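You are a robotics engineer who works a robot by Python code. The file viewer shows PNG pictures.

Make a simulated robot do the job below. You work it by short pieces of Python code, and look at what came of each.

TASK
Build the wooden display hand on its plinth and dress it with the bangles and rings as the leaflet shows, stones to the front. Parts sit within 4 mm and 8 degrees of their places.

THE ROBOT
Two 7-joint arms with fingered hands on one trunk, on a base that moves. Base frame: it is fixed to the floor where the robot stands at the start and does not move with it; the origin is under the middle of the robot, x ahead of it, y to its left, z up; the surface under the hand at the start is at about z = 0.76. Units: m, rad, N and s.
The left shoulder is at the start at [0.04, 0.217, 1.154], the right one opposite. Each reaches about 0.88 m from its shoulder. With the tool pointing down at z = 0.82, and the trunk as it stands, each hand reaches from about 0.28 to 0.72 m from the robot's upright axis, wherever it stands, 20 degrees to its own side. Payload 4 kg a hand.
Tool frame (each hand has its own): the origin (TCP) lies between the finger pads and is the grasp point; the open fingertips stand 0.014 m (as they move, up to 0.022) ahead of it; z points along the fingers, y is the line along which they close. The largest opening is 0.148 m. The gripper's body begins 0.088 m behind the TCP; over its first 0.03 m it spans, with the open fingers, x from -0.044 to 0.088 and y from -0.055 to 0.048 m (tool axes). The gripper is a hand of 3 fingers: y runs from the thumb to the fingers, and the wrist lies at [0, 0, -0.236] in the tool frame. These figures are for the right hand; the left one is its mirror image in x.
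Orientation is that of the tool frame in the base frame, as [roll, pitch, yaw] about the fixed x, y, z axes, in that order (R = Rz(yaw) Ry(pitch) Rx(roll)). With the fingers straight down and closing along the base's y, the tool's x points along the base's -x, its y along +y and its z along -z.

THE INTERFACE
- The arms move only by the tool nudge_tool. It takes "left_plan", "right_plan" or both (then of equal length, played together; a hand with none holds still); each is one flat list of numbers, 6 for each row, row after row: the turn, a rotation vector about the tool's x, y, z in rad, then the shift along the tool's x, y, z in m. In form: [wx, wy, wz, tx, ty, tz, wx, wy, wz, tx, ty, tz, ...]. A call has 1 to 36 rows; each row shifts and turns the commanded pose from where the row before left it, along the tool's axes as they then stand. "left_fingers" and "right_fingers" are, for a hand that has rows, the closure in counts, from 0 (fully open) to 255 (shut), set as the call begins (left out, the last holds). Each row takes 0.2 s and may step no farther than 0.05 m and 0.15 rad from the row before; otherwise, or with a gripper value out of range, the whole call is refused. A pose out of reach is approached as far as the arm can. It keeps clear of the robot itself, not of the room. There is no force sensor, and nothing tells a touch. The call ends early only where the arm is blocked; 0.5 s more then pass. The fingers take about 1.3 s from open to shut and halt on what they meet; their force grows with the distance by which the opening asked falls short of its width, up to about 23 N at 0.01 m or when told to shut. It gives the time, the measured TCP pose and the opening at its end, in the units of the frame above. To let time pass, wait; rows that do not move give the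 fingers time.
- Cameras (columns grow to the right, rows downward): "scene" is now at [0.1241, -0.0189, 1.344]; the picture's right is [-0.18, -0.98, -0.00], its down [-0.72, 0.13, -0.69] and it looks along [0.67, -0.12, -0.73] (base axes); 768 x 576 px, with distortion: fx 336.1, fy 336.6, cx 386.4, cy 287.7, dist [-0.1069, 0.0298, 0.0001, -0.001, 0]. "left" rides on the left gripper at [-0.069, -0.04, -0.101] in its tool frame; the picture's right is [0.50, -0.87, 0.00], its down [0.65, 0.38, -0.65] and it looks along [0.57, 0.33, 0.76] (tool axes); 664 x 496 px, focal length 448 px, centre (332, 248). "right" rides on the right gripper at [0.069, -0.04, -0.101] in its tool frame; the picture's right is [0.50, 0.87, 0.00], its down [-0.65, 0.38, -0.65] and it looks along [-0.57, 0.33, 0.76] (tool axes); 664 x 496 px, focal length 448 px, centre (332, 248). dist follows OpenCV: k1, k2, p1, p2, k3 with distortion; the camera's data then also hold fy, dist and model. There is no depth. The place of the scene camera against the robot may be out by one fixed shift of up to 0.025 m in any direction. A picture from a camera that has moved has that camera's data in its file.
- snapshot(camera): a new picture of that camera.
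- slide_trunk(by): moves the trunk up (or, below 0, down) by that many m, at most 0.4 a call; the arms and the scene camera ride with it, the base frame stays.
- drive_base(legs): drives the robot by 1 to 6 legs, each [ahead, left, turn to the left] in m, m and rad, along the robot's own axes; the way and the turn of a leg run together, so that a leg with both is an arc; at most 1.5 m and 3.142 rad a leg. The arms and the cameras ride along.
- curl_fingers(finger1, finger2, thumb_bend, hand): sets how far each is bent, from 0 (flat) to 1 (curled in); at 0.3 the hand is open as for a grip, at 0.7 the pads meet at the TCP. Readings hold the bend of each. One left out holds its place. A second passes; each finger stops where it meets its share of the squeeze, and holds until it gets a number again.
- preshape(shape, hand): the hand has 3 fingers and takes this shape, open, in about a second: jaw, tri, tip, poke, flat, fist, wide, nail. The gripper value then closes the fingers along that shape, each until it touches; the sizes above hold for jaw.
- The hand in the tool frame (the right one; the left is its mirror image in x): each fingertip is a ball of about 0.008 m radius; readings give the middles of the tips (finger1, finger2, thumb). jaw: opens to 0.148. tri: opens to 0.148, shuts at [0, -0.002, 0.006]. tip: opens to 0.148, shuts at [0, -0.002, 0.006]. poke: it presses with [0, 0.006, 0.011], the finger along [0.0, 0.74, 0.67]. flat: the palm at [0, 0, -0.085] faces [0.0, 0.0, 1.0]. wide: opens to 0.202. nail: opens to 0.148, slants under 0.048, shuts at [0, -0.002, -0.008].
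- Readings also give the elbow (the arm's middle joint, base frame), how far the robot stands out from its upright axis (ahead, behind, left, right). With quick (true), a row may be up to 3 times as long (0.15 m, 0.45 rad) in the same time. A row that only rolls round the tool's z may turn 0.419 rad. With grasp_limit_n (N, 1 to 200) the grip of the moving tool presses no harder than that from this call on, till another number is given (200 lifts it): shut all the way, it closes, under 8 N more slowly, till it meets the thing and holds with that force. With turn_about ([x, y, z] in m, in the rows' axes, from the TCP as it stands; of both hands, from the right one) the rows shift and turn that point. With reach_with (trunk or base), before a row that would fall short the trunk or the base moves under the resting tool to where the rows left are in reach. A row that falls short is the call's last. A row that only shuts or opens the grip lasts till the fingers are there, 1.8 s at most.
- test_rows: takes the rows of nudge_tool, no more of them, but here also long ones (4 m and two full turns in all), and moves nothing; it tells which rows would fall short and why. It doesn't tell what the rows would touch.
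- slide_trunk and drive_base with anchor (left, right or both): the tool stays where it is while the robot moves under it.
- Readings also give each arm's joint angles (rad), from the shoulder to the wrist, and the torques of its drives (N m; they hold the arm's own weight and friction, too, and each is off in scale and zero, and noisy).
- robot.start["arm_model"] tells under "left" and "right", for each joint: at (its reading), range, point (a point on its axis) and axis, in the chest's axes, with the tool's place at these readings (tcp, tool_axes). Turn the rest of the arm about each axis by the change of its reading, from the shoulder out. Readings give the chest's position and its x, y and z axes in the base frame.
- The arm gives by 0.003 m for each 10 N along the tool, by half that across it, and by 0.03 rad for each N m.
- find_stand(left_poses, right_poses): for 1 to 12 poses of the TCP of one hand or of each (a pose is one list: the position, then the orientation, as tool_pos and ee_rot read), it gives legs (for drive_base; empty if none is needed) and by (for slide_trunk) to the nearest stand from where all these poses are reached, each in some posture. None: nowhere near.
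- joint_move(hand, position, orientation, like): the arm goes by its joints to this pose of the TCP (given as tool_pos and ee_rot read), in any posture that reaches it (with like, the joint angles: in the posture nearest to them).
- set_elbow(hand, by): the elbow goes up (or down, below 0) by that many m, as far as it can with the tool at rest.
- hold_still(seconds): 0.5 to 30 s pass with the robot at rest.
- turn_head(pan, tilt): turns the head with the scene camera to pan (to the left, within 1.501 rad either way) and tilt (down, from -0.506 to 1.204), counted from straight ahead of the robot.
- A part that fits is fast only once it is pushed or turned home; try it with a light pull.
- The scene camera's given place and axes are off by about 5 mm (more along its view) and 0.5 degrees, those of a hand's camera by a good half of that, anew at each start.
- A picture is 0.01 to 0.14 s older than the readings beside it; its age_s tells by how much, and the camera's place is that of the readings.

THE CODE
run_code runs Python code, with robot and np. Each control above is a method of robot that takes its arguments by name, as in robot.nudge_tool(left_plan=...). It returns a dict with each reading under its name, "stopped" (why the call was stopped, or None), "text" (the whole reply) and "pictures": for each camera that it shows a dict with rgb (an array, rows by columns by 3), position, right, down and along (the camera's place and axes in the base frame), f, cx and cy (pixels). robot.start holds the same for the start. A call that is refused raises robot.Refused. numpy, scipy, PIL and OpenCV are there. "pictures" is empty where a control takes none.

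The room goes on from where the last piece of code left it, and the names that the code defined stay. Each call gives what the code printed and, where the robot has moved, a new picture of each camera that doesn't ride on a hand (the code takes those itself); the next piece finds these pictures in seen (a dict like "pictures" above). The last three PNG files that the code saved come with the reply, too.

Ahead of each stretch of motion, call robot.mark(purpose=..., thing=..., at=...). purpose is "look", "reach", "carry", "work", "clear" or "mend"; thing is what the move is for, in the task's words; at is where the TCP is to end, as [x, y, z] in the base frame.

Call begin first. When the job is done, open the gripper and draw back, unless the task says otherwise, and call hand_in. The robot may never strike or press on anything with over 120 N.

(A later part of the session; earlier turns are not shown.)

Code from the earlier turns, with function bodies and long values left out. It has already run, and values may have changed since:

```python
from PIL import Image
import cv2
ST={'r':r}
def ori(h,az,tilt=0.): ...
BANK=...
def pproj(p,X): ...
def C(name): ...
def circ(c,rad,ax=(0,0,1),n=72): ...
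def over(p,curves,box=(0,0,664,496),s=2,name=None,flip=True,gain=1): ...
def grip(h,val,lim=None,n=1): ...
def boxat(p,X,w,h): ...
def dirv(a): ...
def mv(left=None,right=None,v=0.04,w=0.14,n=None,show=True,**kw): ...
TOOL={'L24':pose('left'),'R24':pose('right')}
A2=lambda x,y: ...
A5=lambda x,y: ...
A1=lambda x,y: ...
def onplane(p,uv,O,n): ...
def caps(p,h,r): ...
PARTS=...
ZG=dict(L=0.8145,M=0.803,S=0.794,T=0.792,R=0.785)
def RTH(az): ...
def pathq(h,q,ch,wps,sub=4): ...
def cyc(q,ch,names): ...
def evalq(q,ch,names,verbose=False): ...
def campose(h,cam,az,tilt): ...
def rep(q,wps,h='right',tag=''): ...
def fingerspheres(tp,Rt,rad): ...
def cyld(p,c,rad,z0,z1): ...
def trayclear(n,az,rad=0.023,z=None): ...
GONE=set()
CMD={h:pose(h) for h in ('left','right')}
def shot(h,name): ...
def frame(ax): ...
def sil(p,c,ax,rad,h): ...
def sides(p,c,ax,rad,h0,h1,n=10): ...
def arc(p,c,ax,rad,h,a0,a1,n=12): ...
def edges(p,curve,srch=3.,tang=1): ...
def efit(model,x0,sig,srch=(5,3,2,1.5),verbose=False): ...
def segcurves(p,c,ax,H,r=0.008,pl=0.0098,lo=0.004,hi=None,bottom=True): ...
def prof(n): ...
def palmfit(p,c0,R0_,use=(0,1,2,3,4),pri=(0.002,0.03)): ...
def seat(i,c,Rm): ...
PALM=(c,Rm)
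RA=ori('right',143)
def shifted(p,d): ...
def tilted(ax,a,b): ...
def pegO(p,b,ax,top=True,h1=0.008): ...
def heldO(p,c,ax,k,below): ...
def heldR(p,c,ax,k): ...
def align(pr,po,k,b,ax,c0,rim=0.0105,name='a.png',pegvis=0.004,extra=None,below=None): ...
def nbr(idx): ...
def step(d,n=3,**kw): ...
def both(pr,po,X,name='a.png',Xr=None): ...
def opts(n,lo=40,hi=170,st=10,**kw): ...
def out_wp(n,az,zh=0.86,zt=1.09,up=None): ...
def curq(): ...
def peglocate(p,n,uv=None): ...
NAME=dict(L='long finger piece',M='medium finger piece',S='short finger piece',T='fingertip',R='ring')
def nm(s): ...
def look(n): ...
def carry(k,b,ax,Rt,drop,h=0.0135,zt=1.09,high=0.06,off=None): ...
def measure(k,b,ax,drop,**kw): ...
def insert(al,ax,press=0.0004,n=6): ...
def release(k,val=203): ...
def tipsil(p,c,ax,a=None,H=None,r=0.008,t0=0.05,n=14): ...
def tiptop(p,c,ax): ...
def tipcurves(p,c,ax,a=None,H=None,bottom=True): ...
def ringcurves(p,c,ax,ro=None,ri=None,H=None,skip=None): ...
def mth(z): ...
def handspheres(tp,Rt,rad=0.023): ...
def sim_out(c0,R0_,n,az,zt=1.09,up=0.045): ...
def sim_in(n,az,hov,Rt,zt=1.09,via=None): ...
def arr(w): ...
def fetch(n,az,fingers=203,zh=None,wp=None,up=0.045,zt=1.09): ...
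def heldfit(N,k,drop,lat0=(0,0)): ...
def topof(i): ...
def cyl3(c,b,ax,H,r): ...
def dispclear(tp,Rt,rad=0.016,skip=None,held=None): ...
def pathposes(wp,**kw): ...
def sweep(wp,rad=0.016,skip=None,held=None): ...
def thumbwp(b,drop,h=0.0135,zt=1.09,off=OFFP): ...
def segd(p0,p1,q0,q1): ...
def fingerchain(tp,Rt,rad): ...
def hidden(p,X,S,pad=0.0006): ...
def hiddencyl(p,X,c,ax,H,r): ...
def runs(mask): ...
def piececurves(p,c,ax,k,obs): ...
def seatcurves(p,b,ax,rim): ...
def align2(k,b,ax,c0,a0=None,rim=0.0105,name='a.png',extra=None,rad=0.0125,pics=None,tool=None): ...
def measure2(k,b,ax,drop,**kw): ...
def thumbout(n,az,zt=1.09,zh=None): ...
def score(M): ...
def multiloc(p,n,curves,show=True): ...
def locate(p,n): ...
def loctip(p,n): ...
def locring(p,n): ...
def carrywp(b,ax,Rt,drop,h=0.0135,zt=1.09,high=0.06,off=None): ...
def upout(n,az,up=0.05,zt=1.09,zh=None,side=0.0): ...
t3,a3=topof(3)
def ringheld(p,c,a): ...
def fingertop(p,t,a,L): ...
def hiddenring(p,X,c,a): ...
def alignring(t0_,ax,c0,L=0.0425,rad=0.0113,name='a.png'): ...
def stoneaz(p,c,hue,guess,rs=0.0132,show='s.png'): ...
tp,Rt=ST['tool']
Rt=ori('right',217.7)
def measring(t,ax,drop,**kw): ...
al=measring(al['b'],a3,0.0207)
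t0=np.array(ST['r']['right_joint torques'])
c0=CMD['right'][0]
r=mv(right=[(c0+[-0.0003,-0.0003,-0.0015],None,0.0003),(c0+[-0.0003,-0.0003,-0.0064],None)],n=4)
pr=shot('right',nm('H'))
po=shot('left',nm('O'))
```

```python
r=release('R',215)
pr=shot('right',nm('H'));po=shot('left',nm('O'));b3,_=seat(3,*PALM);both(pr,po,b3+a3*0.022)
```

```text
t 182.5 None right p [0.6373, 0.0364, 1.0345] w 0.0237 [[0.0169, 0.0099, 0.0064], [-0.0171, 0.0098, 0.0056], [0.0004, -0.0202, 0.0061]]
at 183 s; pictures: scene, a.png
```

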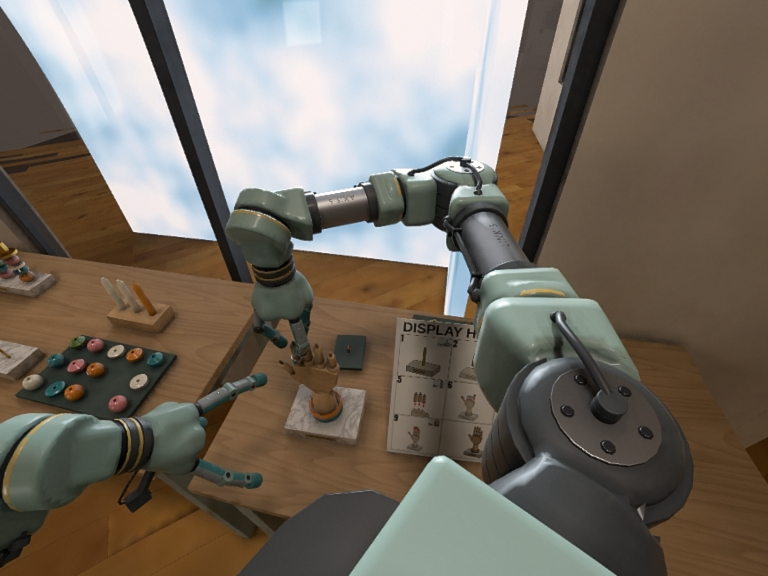

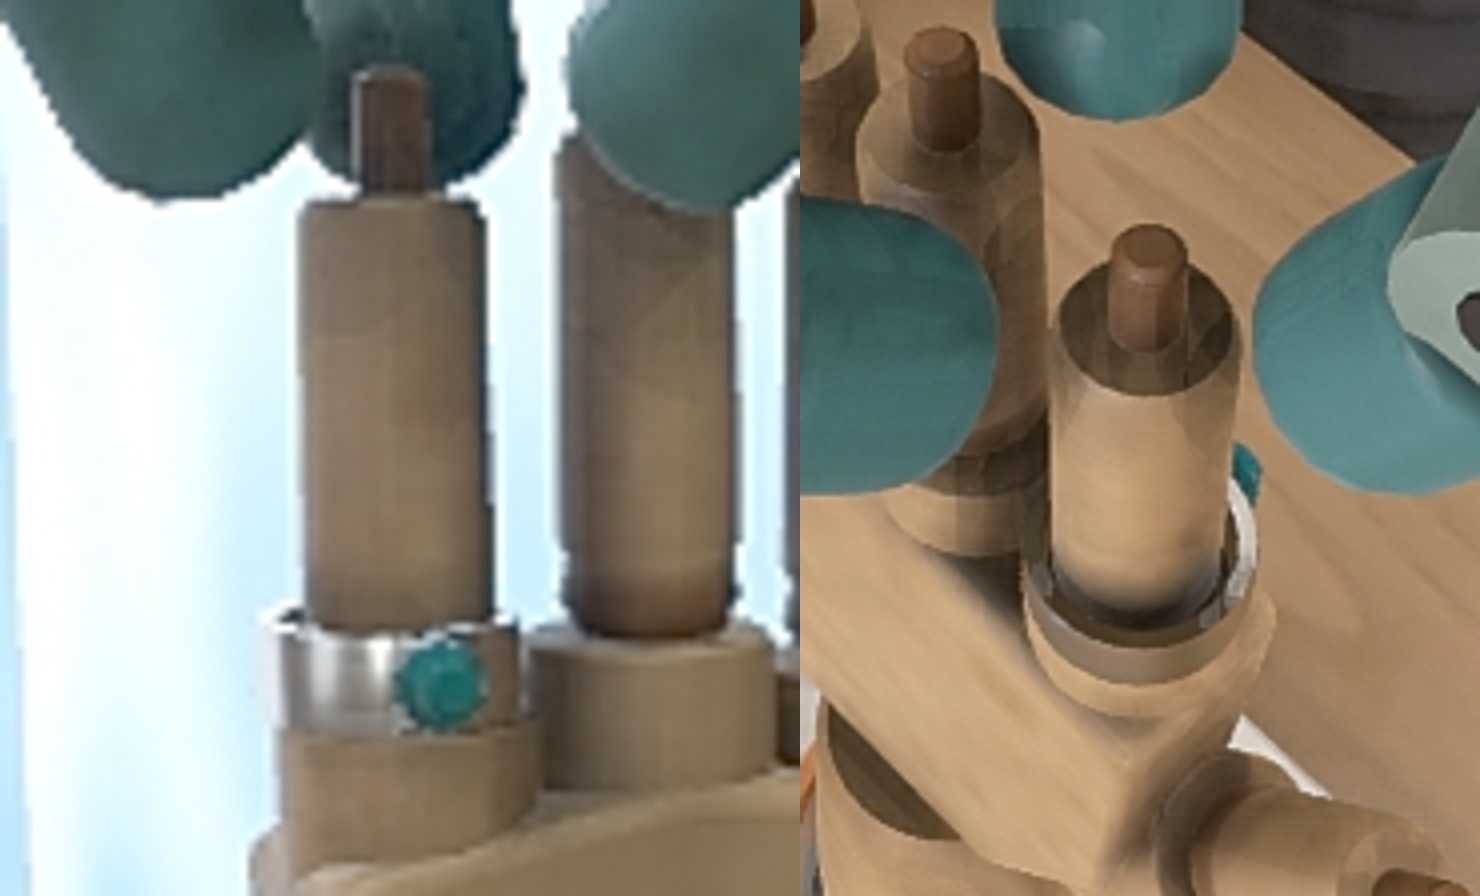

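```python
def ringseat(i,hue,guess=172,po=None):
    po=po or shot('left',nm('O'));b_,a_=seat(i,*PALM)
    m=lambda z:[(po,cv) for c in [b_+z] for cv in sides(po,c,a_,0.011,0.001,0.007,6)+[arc(po,c,a_,0.011,0,-70,0,8),arc(po,c,a_,0.011,0.008,-70,0,8)]]
    z,e=efit(m,np.zeros(3),[0.001,0.001,0.001],srch=(3,2,1.5));print('ring shift',np.round(z*1000,1),'res %.2f'%e)
    if hue: return stoneaz(po,b_+z,hue,guess,rs=0.0125)
ringseat(3,'teal')
wp=upout('red',49.5,up=0.04,zh=0.794);sweep(wp,rad=0.026,skip=3);q=rep(curq(),wp,tag='red')
t1,a1=topof(1);q=rep(q,arr(sim_in('red',49.5,t1+[0,0,0.02],ori('right',253.5),via=[([0.78,-0.13,1.09],ori('right',150)),([t1[0],t1[1],1.09],ori('right',253.5))])),tag=' ringf')
t0_,a0=topof(0)
for az in (60,90,120,150,180):
    q2=rep(q,arr(sim_out(t1+[0,0,0.02],ori('right',253.5),'gold',az)[:3]+[([0.73,-0.22,1.09],ori('right',(253.5+az)/2))]+sim_out(t1,RA,'gold',az)[3:]),tag='gold%d'%az)
    rep(q2,arr(sim_in('gold',az,t0_+[0,0,0.02],RA)),tag='    little')
```

```text
ring shift [ 0.  -1.2  0.5] res 0.35
stone az 160.8 miss 1.1 px, area 86
rows 32 display (0.006, 2) left 0.058
red q [ 0.88  1.12 -1.43  0.69 -1.7   1.22  1.32] el [ 0.682 -0.328  1.166] leaf 0.121 marg [1.29 1.13 1.   0.53 0.53 0.74 1.58] err 0.0000
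 ringf q [ 1.59  1.05 -1.62  2.08 -2.17  1.86 -0.97] el [ 0.708 -0.273  1.285] leaf 0.117 marg [1.27 1.12 0.94 0.43 0.52 0.74 1.58] err 0.0000
gold60 q [ 2.56  2.14 -2.65  1.23 -2.41  1.52  0.96] el [ 0.546 -0.508  1.114] leaf 0.045 marg [ 0.41  0.43 -0.08  0.39  0.39  0.58  1.95] err 0.0000
    little q [ 1.63  1.1  -1.76  2.14 -2.15  1.74  1.03] el [ 0.707 -0.292  1.289] leaf 0.045 marg [ 0.41  0.43 -0.08  0.32  0.39  0.57  1.97] err 0.0000
gold90 q [ 2.55  2.12 -2.67  1.23 -2.38  1.49  0.45] el [ 0.548 -0.509  1.119] leaf 0.047 marg [ 0.42  0.44 -0.1   0.39  0.41  0.6   1.95] err 0.0000
    little q [ 1.64  1.1  -1.77  2.14 -2.15  1.73  1.03] el [ 0.707 -0.291  1.29 ] leaf 0.047 marg [ 0.42  0.44 -0.1   0.32  0.41  0.58  1.97] err 0.0000
gold120 q [ 2.53  2.11 -2.68  1.23 -2.35  1.46 -0.05] el [ 0.55  -0.511  1.124] leaf 0.050 marg [ 0.44  0.46 -0.12  0.39  0.43  0.61  1.94] err 0.0000
    little q [ 1.66  1.1  -1.79  2.14 -2.14  1.72  1.04] el [ 0.707 -0.291  1.292] leaf 0.050 marg [ 0.44  0.46 -0.12  0.32  0.42  0.58  1.97] err 0.0000
gold150 q [ 2.52  2.09 -2.7   1.23 -2.32  1.44 -0.56] el [ 0.553 -0.512  1.128] leaf 0.052 marg [ 0.45  0.47 -0.13  0.39  0.44  0.62  1.94] err 0.0000
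    little q [ 1.67  1.1  -1.8   2.14 -2.14  1.71  1.04] el [ 0.707 -0.291  1.294] leaf 0.052 marg [ 0.45  0.47 -0.13  0.32  0.44  0.57  1.96] err 0.0000
gold180 q [ 2.5   2.08 -2.72  1.23 -2.28  1.41 -1.07] el [ 0.555 -0.513  1.133] leaf 0.055 marg [ 0.47  0.49 -0.15  0.39  0.46  0.63  1.71] err 0.0000
    little q [ 1.68  1.1  -1.82  2.14 -2.13  1.7   1.04] el [ 0.707 -0.29   1.296] leaf 0.055 marg [ 0.47  0.49 -0.15  0.32  0.45  0.57  1.74] err 0.0000
at 183 s; pictures: s.png
```

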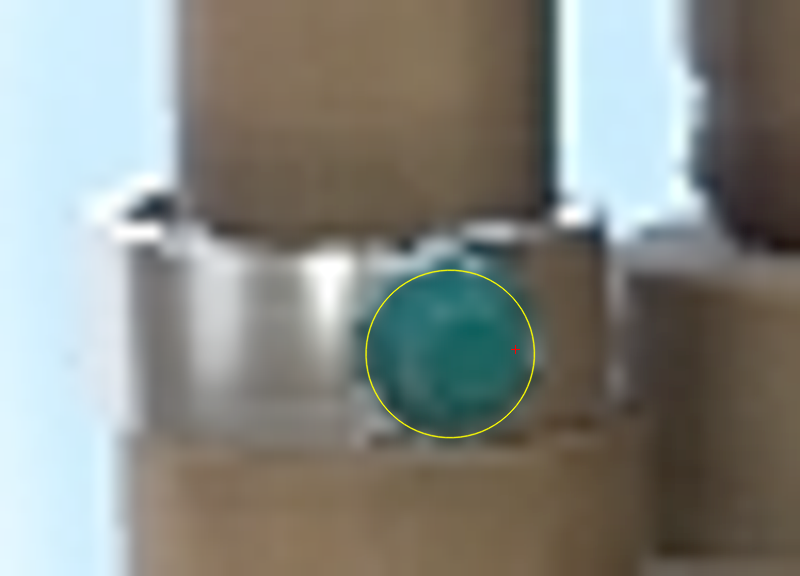

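```python
NAME['R']='gold ring with red stone';ZG['R']=0.7935
PARTS['red']=(0.9146,-0.2567,'R')
wp=upout('red',49.5,up=0.04,zh=0.7975)
d,tp=fetch('red',49.5,fingers=190,wp=wp)
p=C(list(BANK)[-1]);over(p,[],(250,210,430,390),5,'f.png',gain=1.4);0
```

```text
pred q [ 0.88  1.12 -1.43  0.7  -1.71  1.23  1.32] el [ 0.682 -0.329  1.168] leaf 0.123 marg [1.29 1.14 1.   0.53 0.53 0.74 1.58] err 0.0000
t=189.4 n=32 right p=[ 0.9145 -0.2542  0.795 ] err mm [-1.1  1.9 -2.5] mrad [5. 4. 1.] w=0.0376 q=[ 0.89  1.15 -1.43  0.75 -1.71  1.22  1.34] el=[ 0.68  -0.335  1.17 ]
red [ 0.9145 -0.2552  0.0002] res 0.27 score 1.48
T65 part minus grip mm [-0.1 -0.3] tcp z 0.7944
at 189 s; pictures: scene, r.png, f.png
```

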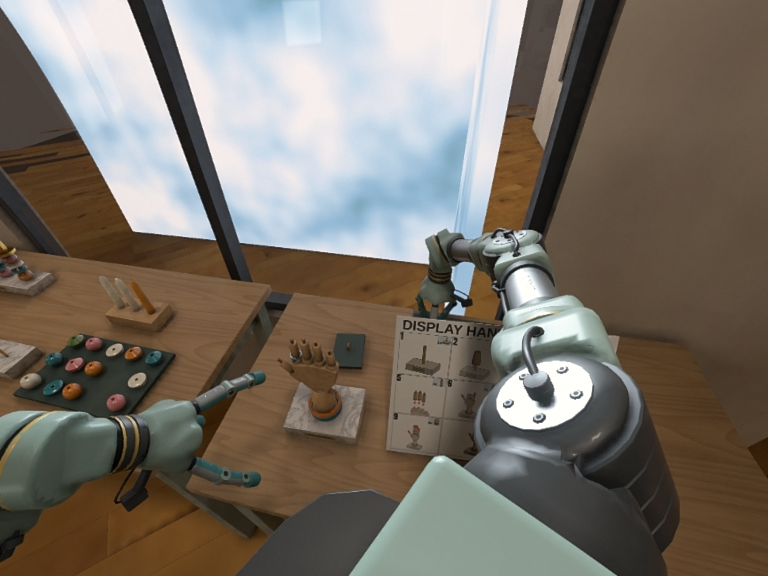

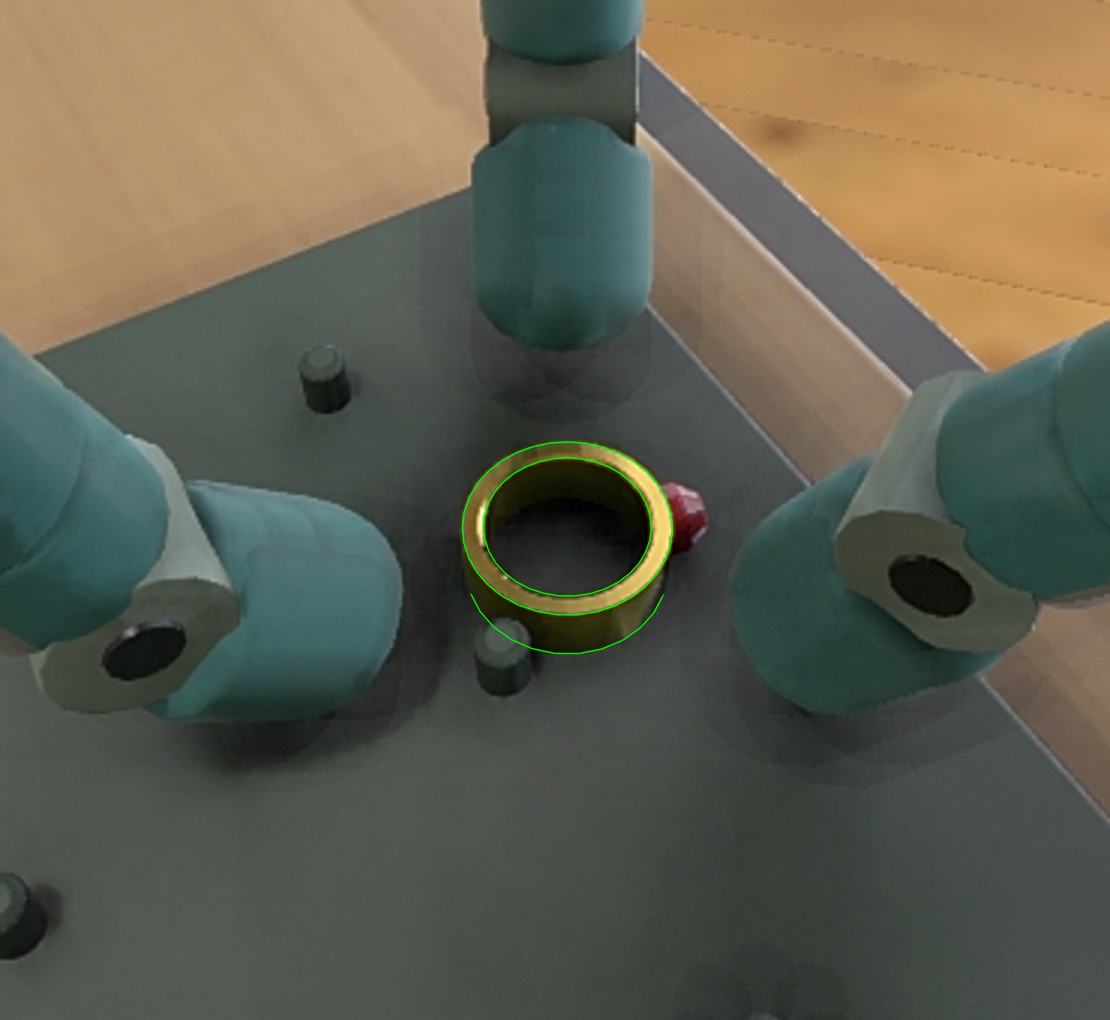

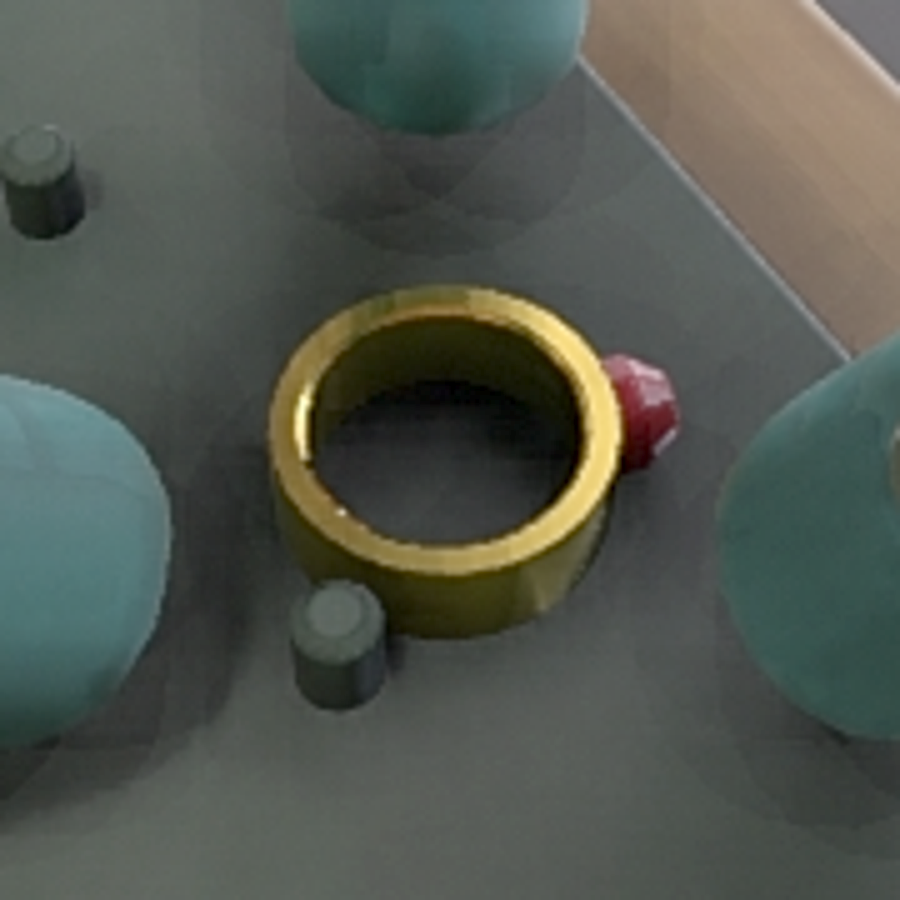

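```python
r=step([-0.0001,0.0007,-0.0027],n=1)
t0=np.array(ST['r']['right_joint torques'])
r=grip('right',255,8);print('dtorque',np.round(np.array(r['right_joint torques'])-t0,1))
N=nm('T');p1=shot('right',N)
Image.fromarray(np.hstack([over(p,[],(250,210,430,390),5,gain=1.4),over(p1,[],(250,210,430,390),5,gain=1.4)])).save('r.png')
```

```text
t=190.7 n=1 right p=[ 0.915  -0.2548  0.7931] err mm [-0.5  0.6 -1.7] mrad [ 2.  3. -0.] w=0.0376 q=[ 0.88  1.15 -1.43  0.76 -1.72  1.22  1.35] el=[ 0.68  -0.337  1.168]
t 192.3 None right p [0.9152, -0.2537, 0.7941] w 0.0119 [[0.0111, 0.0055, 0.0056], [-0.0105, 0.006, 0.005], [-0.0006, -0.0104, 0.0046]]
dtorque [-1.3 -0.9 -0.7 -0.3  0.   0.1 -0. ]
at 192 s; pictures: scene, r.png
```

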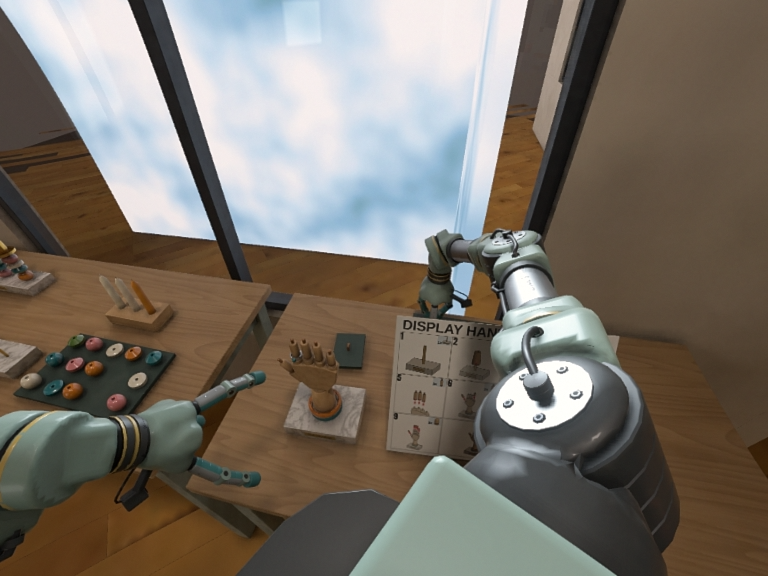

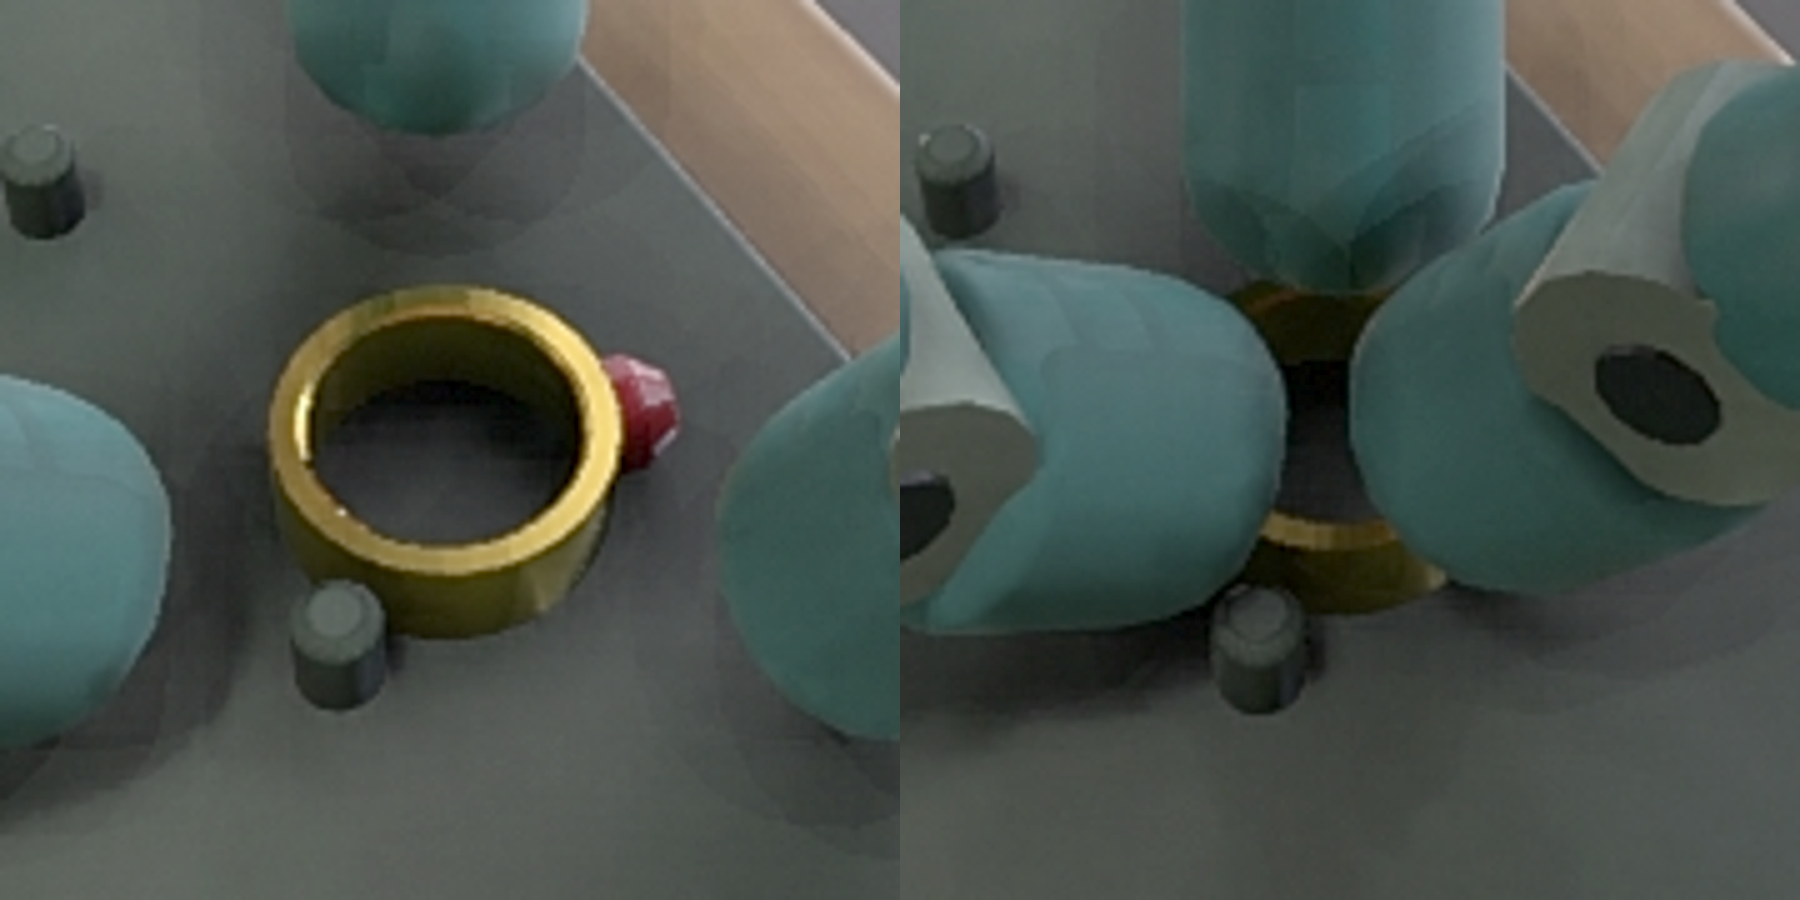

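```python
GONE.add('red');t1,a1=topof(1)
robot.mark(purpose="carry", thing=NAME['R'], at=[float(v) for v in t1+[0,0,0.017]])
r=step([0,0,0.015],n=3);print(r['right_fingertips'])
N=nm('T');p2=shot('right',N);print(N)
Image.fromarray(np.hstack([over(p1,[],(250,210,430,390),5,gain=1.4),over(p2,[],(250,210,430,390),5,gain=1.4)])).save('r.png')
po=shot('left',nm('O'));over(po,[],boxat(po,np.array([0.915,-0.255,0.79]),60,60),14,'f.png',gain=1.5);0
```

```text
t=193.4 n=3 right p=[ 0.9145 -0.256   0.8073] err mm [-1.  -0.6 -2.5] mrad [ 2.  3. -0.] w=0.0119 q=[ 0.91  1.19 -1.44  0.82 -1.74  1.24  1.38] el=[ 0.682 -0.348  1.178]
[[0.0111, 0.0055, 0.0056], [-0.0113, 0.0059, 0.0041], [-0.0006, -0.0104, 0.0046]]
T67
at 193 s; pictures: scene, r.png, f.png
```

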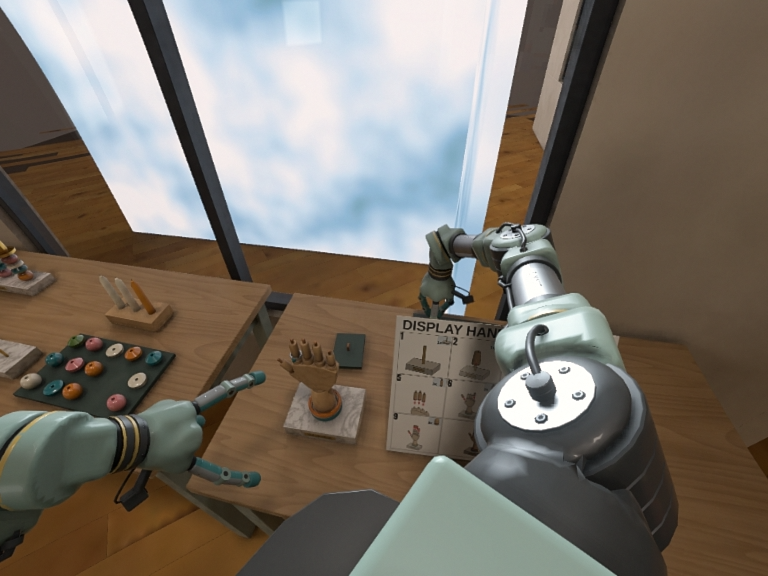

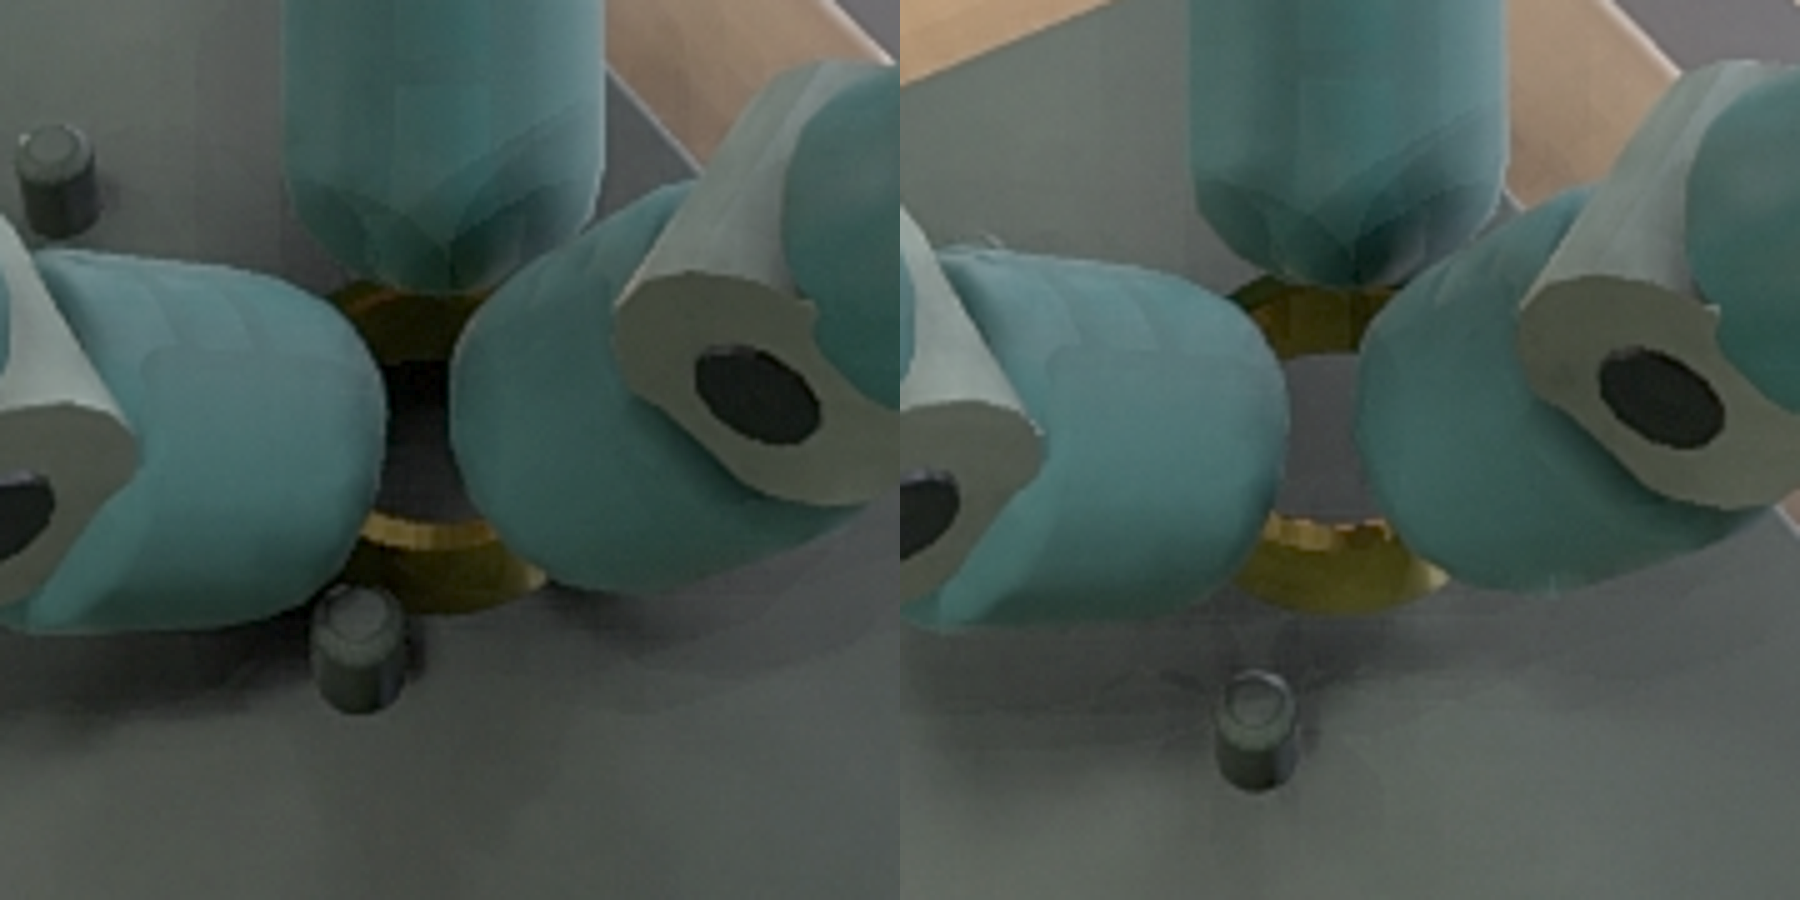

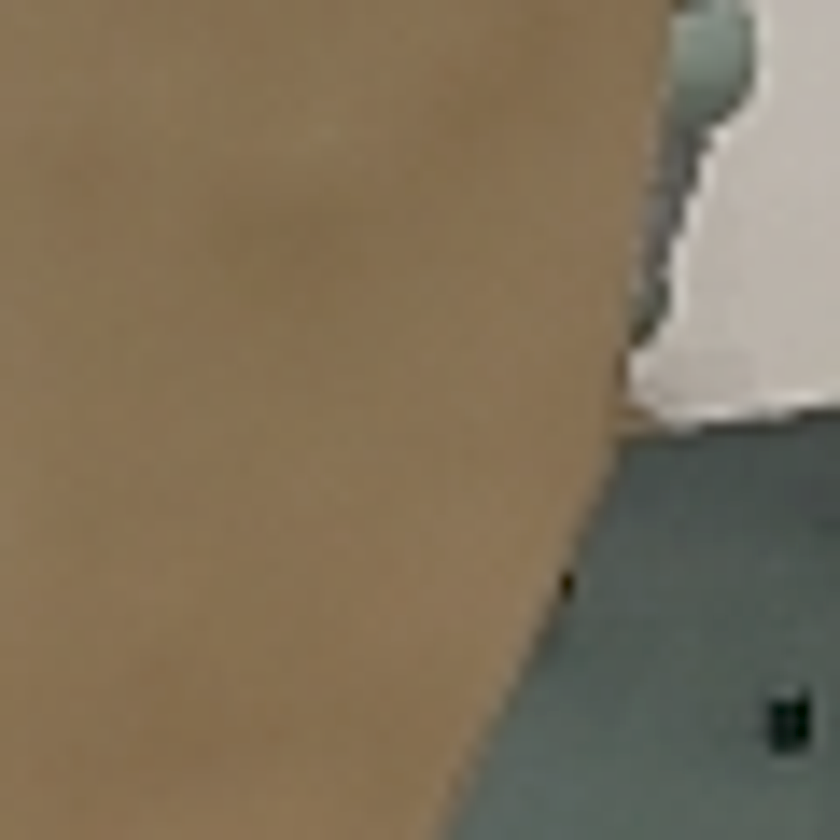

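```python
drop=0.0205;Rt=ori('right',247);c0,R0_=CMD['right']
hov=t1+a1*(0.0085+drop)+[0.001,-0.0015,0];zt=1.09
wp=[(c0+[0,0,0.04],R0_,0.01),([c0[0],c0[1],zt],ori('right',135),0.06),([hov[0],hov[1]-0.003,zt+0.005],Rt,0.025),(hov,Rt)]
sweep(wp,rad=0.0115,skip=1)
rep(curq(),wp,tag='pred')
r=mv(right=wp,v=0.034,w=0.14);print(r['right_fingertips'])
al=measring(t1,a1,0.0205);sa=stoneaz(ST['pics'][1],al['c'],'red',170,rs=0.0125)
```

```text
rows 30 display (0.0064, 2) left 0.048
pred q [ 1.56  1.06 -1.53  2.09 -2.2   1.95 -0.9 ] el [ 0.709 -0.275  1.275] leaf 0.133 marg [1.29 1.12 1.03 0.42 0.53 0.72 1.59] err 0.0000
t=200.0 n=30 right p=[ 0.6323 -0.0065  1.0479] err mm [-1.4 -0.8 -0.5] mrad [ 3.  6. -0.] w=0.0119 q=[ 1.54  1.07 -1.5   2.11 -2.2   1.96 -0.89] el=[ 0.706 -0.281  1.278]
[[0.0111, 0.0055, 0.0056], [-0.0113, 0.0059, 0.0041], [-0.0006, -0.0104, 0.0046]]
offset mm [-1.6  -2.43 -0.01] bottom over top 7.8 ring tilt [ 0.8  1.2 -0. ] finger tilt [-0.8  0.7  0. ] top shift [ 1.7 -0.6 -0.1] cam [1.5 0.1 1.5] res 0.23
drop 0.0201
stone az 169.8 miss 0.7 px, area 80
at 200 s; pictures: scene, a.png, s.png
```

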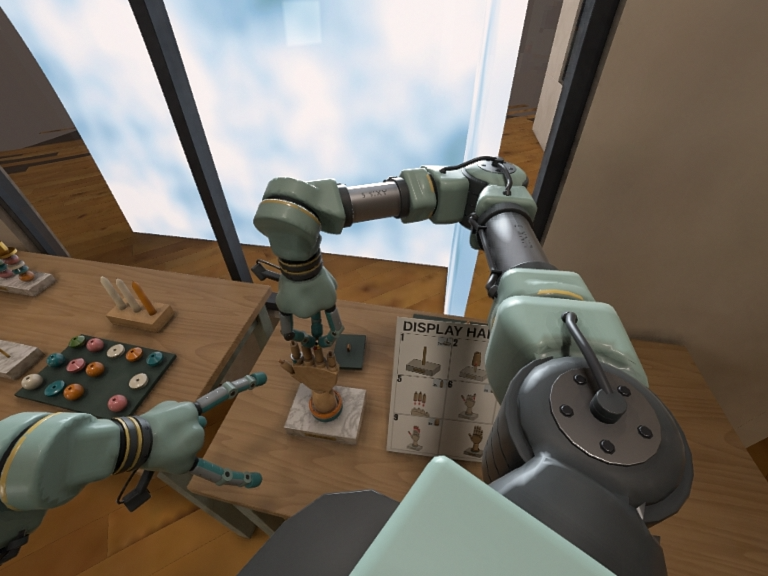

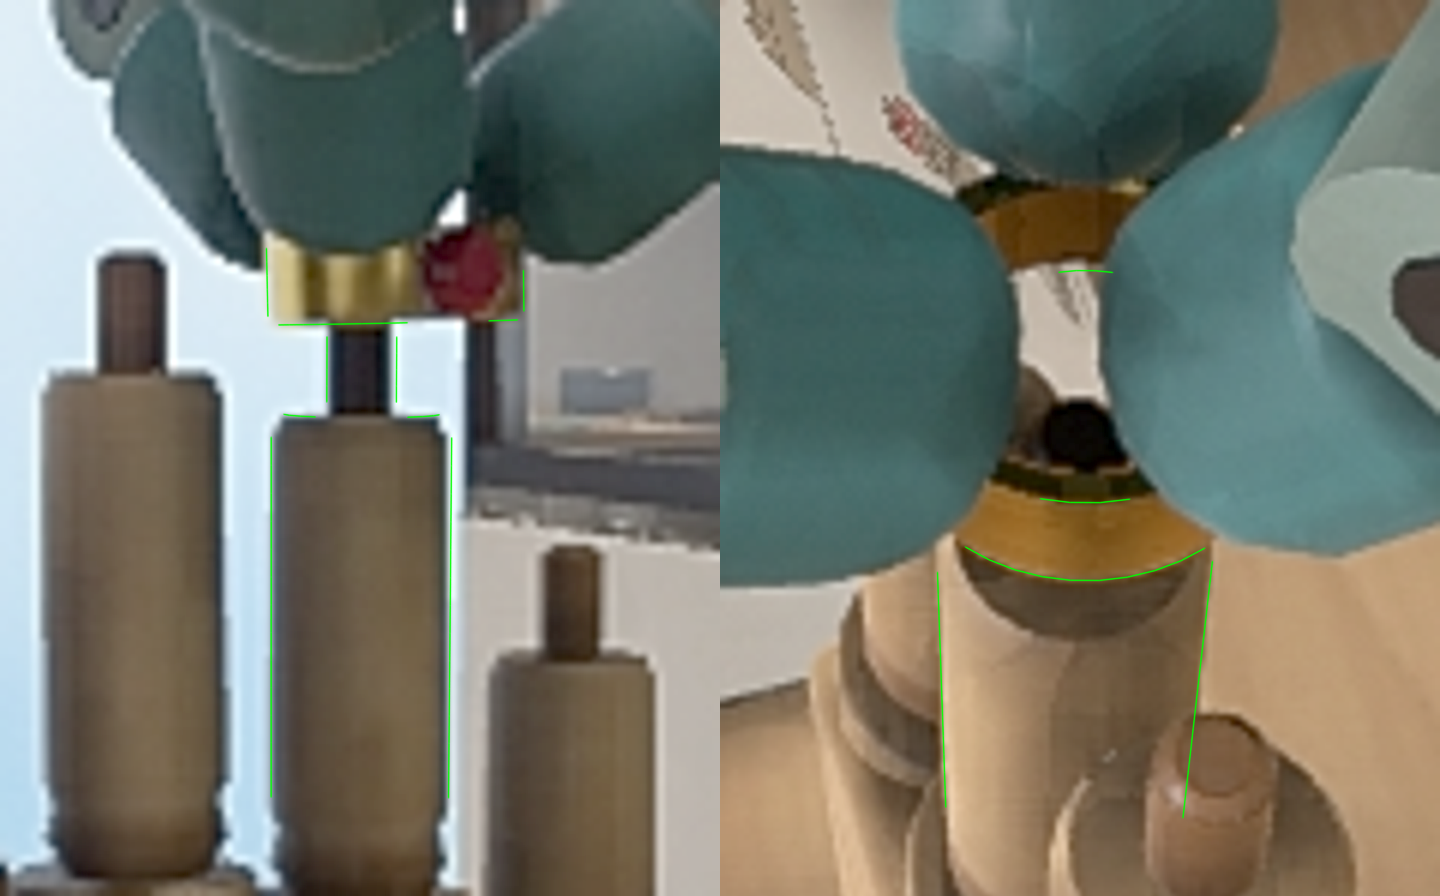

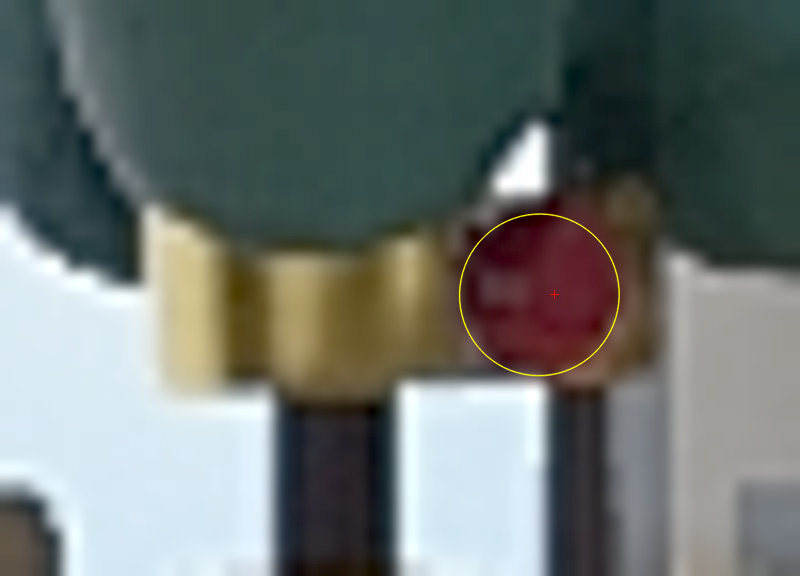

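```python
c0=CMD['right'][0];Rt=ori('right',249)
r=mv(right=[(c0-al['lat']-a1*0.002,Rt,0.001),(c0-al['lat']-a1*(al['h']-0.003),Rt)],n=3)
al2=measring(al['b'],a1,0.0201);sa=stoneaz(ST['pics'][1],al2['c'],'red',170,rs=0.0125)
```

```text
t=201.0 n=3 right p=[ 0.6343 -0.0029  1.0443] err mm [-1.   0.3  0.8] mrad [ 4.  4. -4.] w=0.0118 q=[ 1.53  1.06 -1.52  2.1  -2.21  1.94 -0.92] el=[ 0.705 -0.278  1.276]
offset mm [ 1.52 -0.19 -0.01] bottom over top 3.5 ring tilt [ 0.5  3.  -0.1] finger tilt [-1.   1.6 -0. ] top shift [0.4 0.1 0.1] cam [ 2.2 -0.8  0.7] res 0.20
drop 0.0208
stone az 172.2 miss 0.2 px, area 77
at 201 s; pictures: scene, a.png, s.png
```

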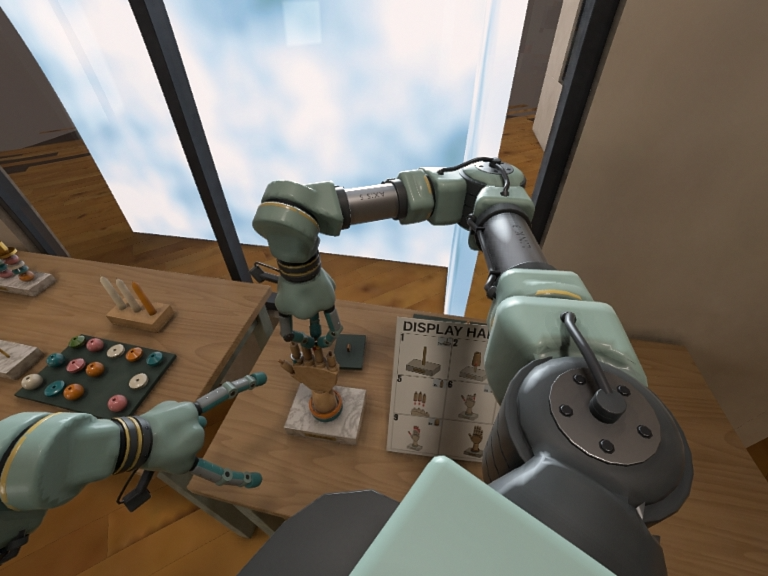

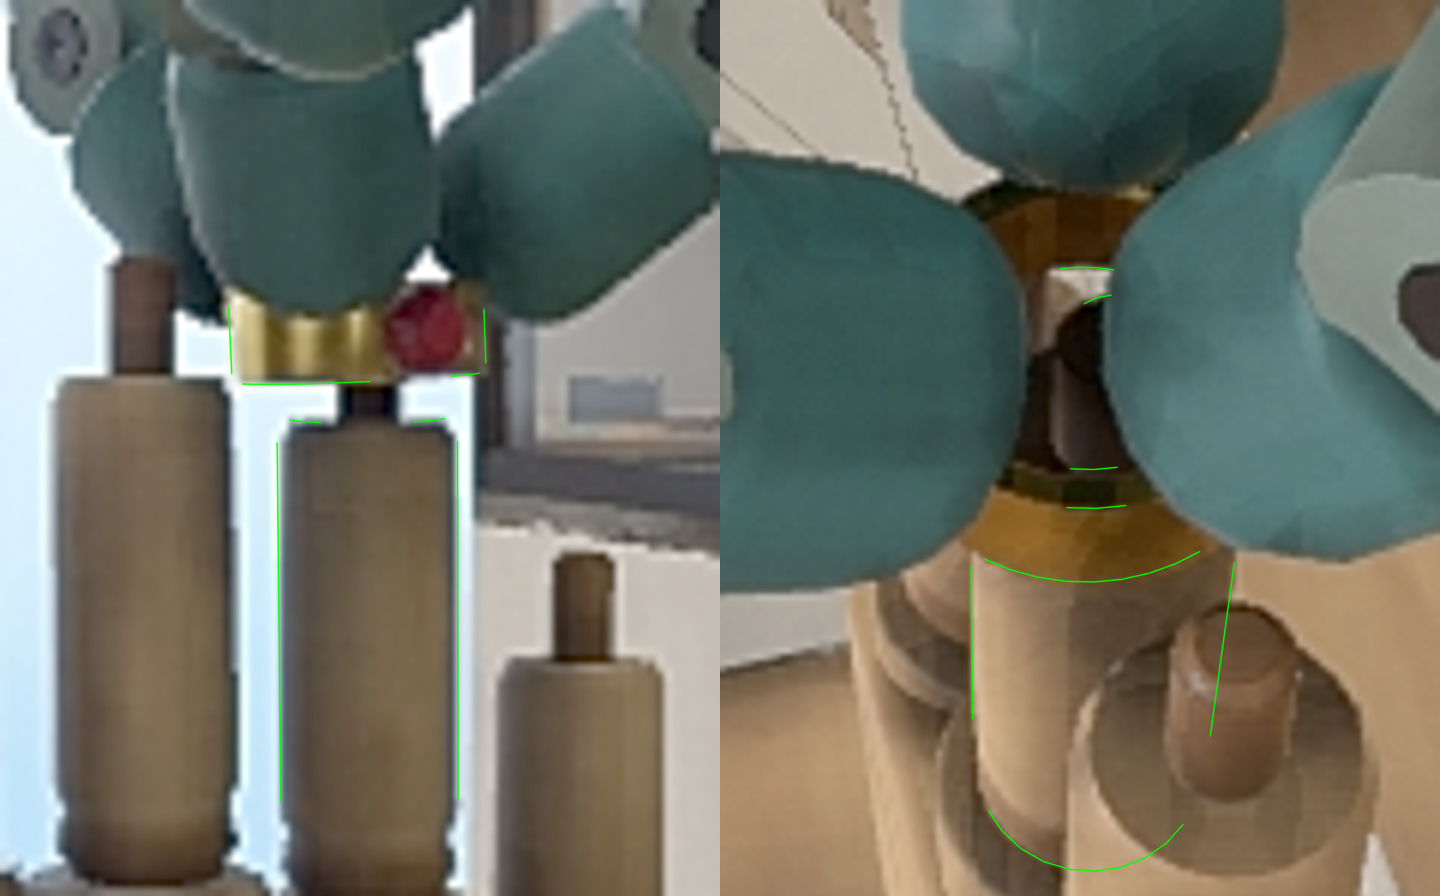

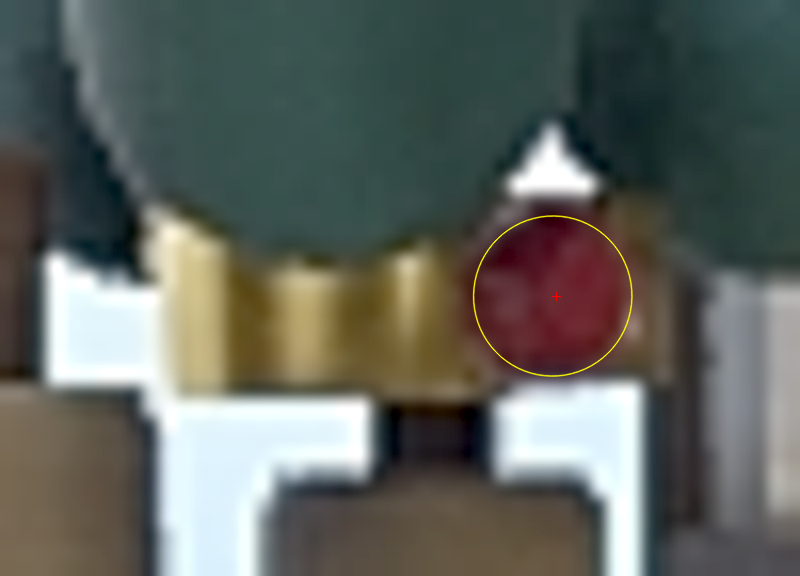

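```python
t0=np.array(ST['r']['right_joint torques']);c0=CMD['right'][0]
r=mv(right=[(c0+[-0.0012,-0.0001,-0.0015],None,0.0003),(c0+[-0.0012,-0.0001,-0.007],None)],n=4);print('dtorque',np.round(np.array(r['right_joint torques'])-t0,1),r['right_fingertips'])
pr=shot('right',nm('H'));po=shot('left',nm('O'));both(pr,po,t1-a1*0.003)
```

```text
t=202.6 n=4 right p=[ 0.6336 -0.0023  1.0353] err mm [-0.5  1.  -1.2] mrad [ 4.  4. -4.] w=0.0118 q=[ 1.52  1.06 -1.52  2.1  -2.22  1.93 -0.91] el=[ 0.706 -0.276  1.27 ]
dtorque [ 0.3  0.3  0.1 -0.7  0.1 -0.  -0.1] [[0.0111, 0.0055, 0.0056], [-0.0113, 0.0059, 0.0041], [-0.0006, -0.0104, 0.0046]]
at 203 s; pictures: scene, a.png
```

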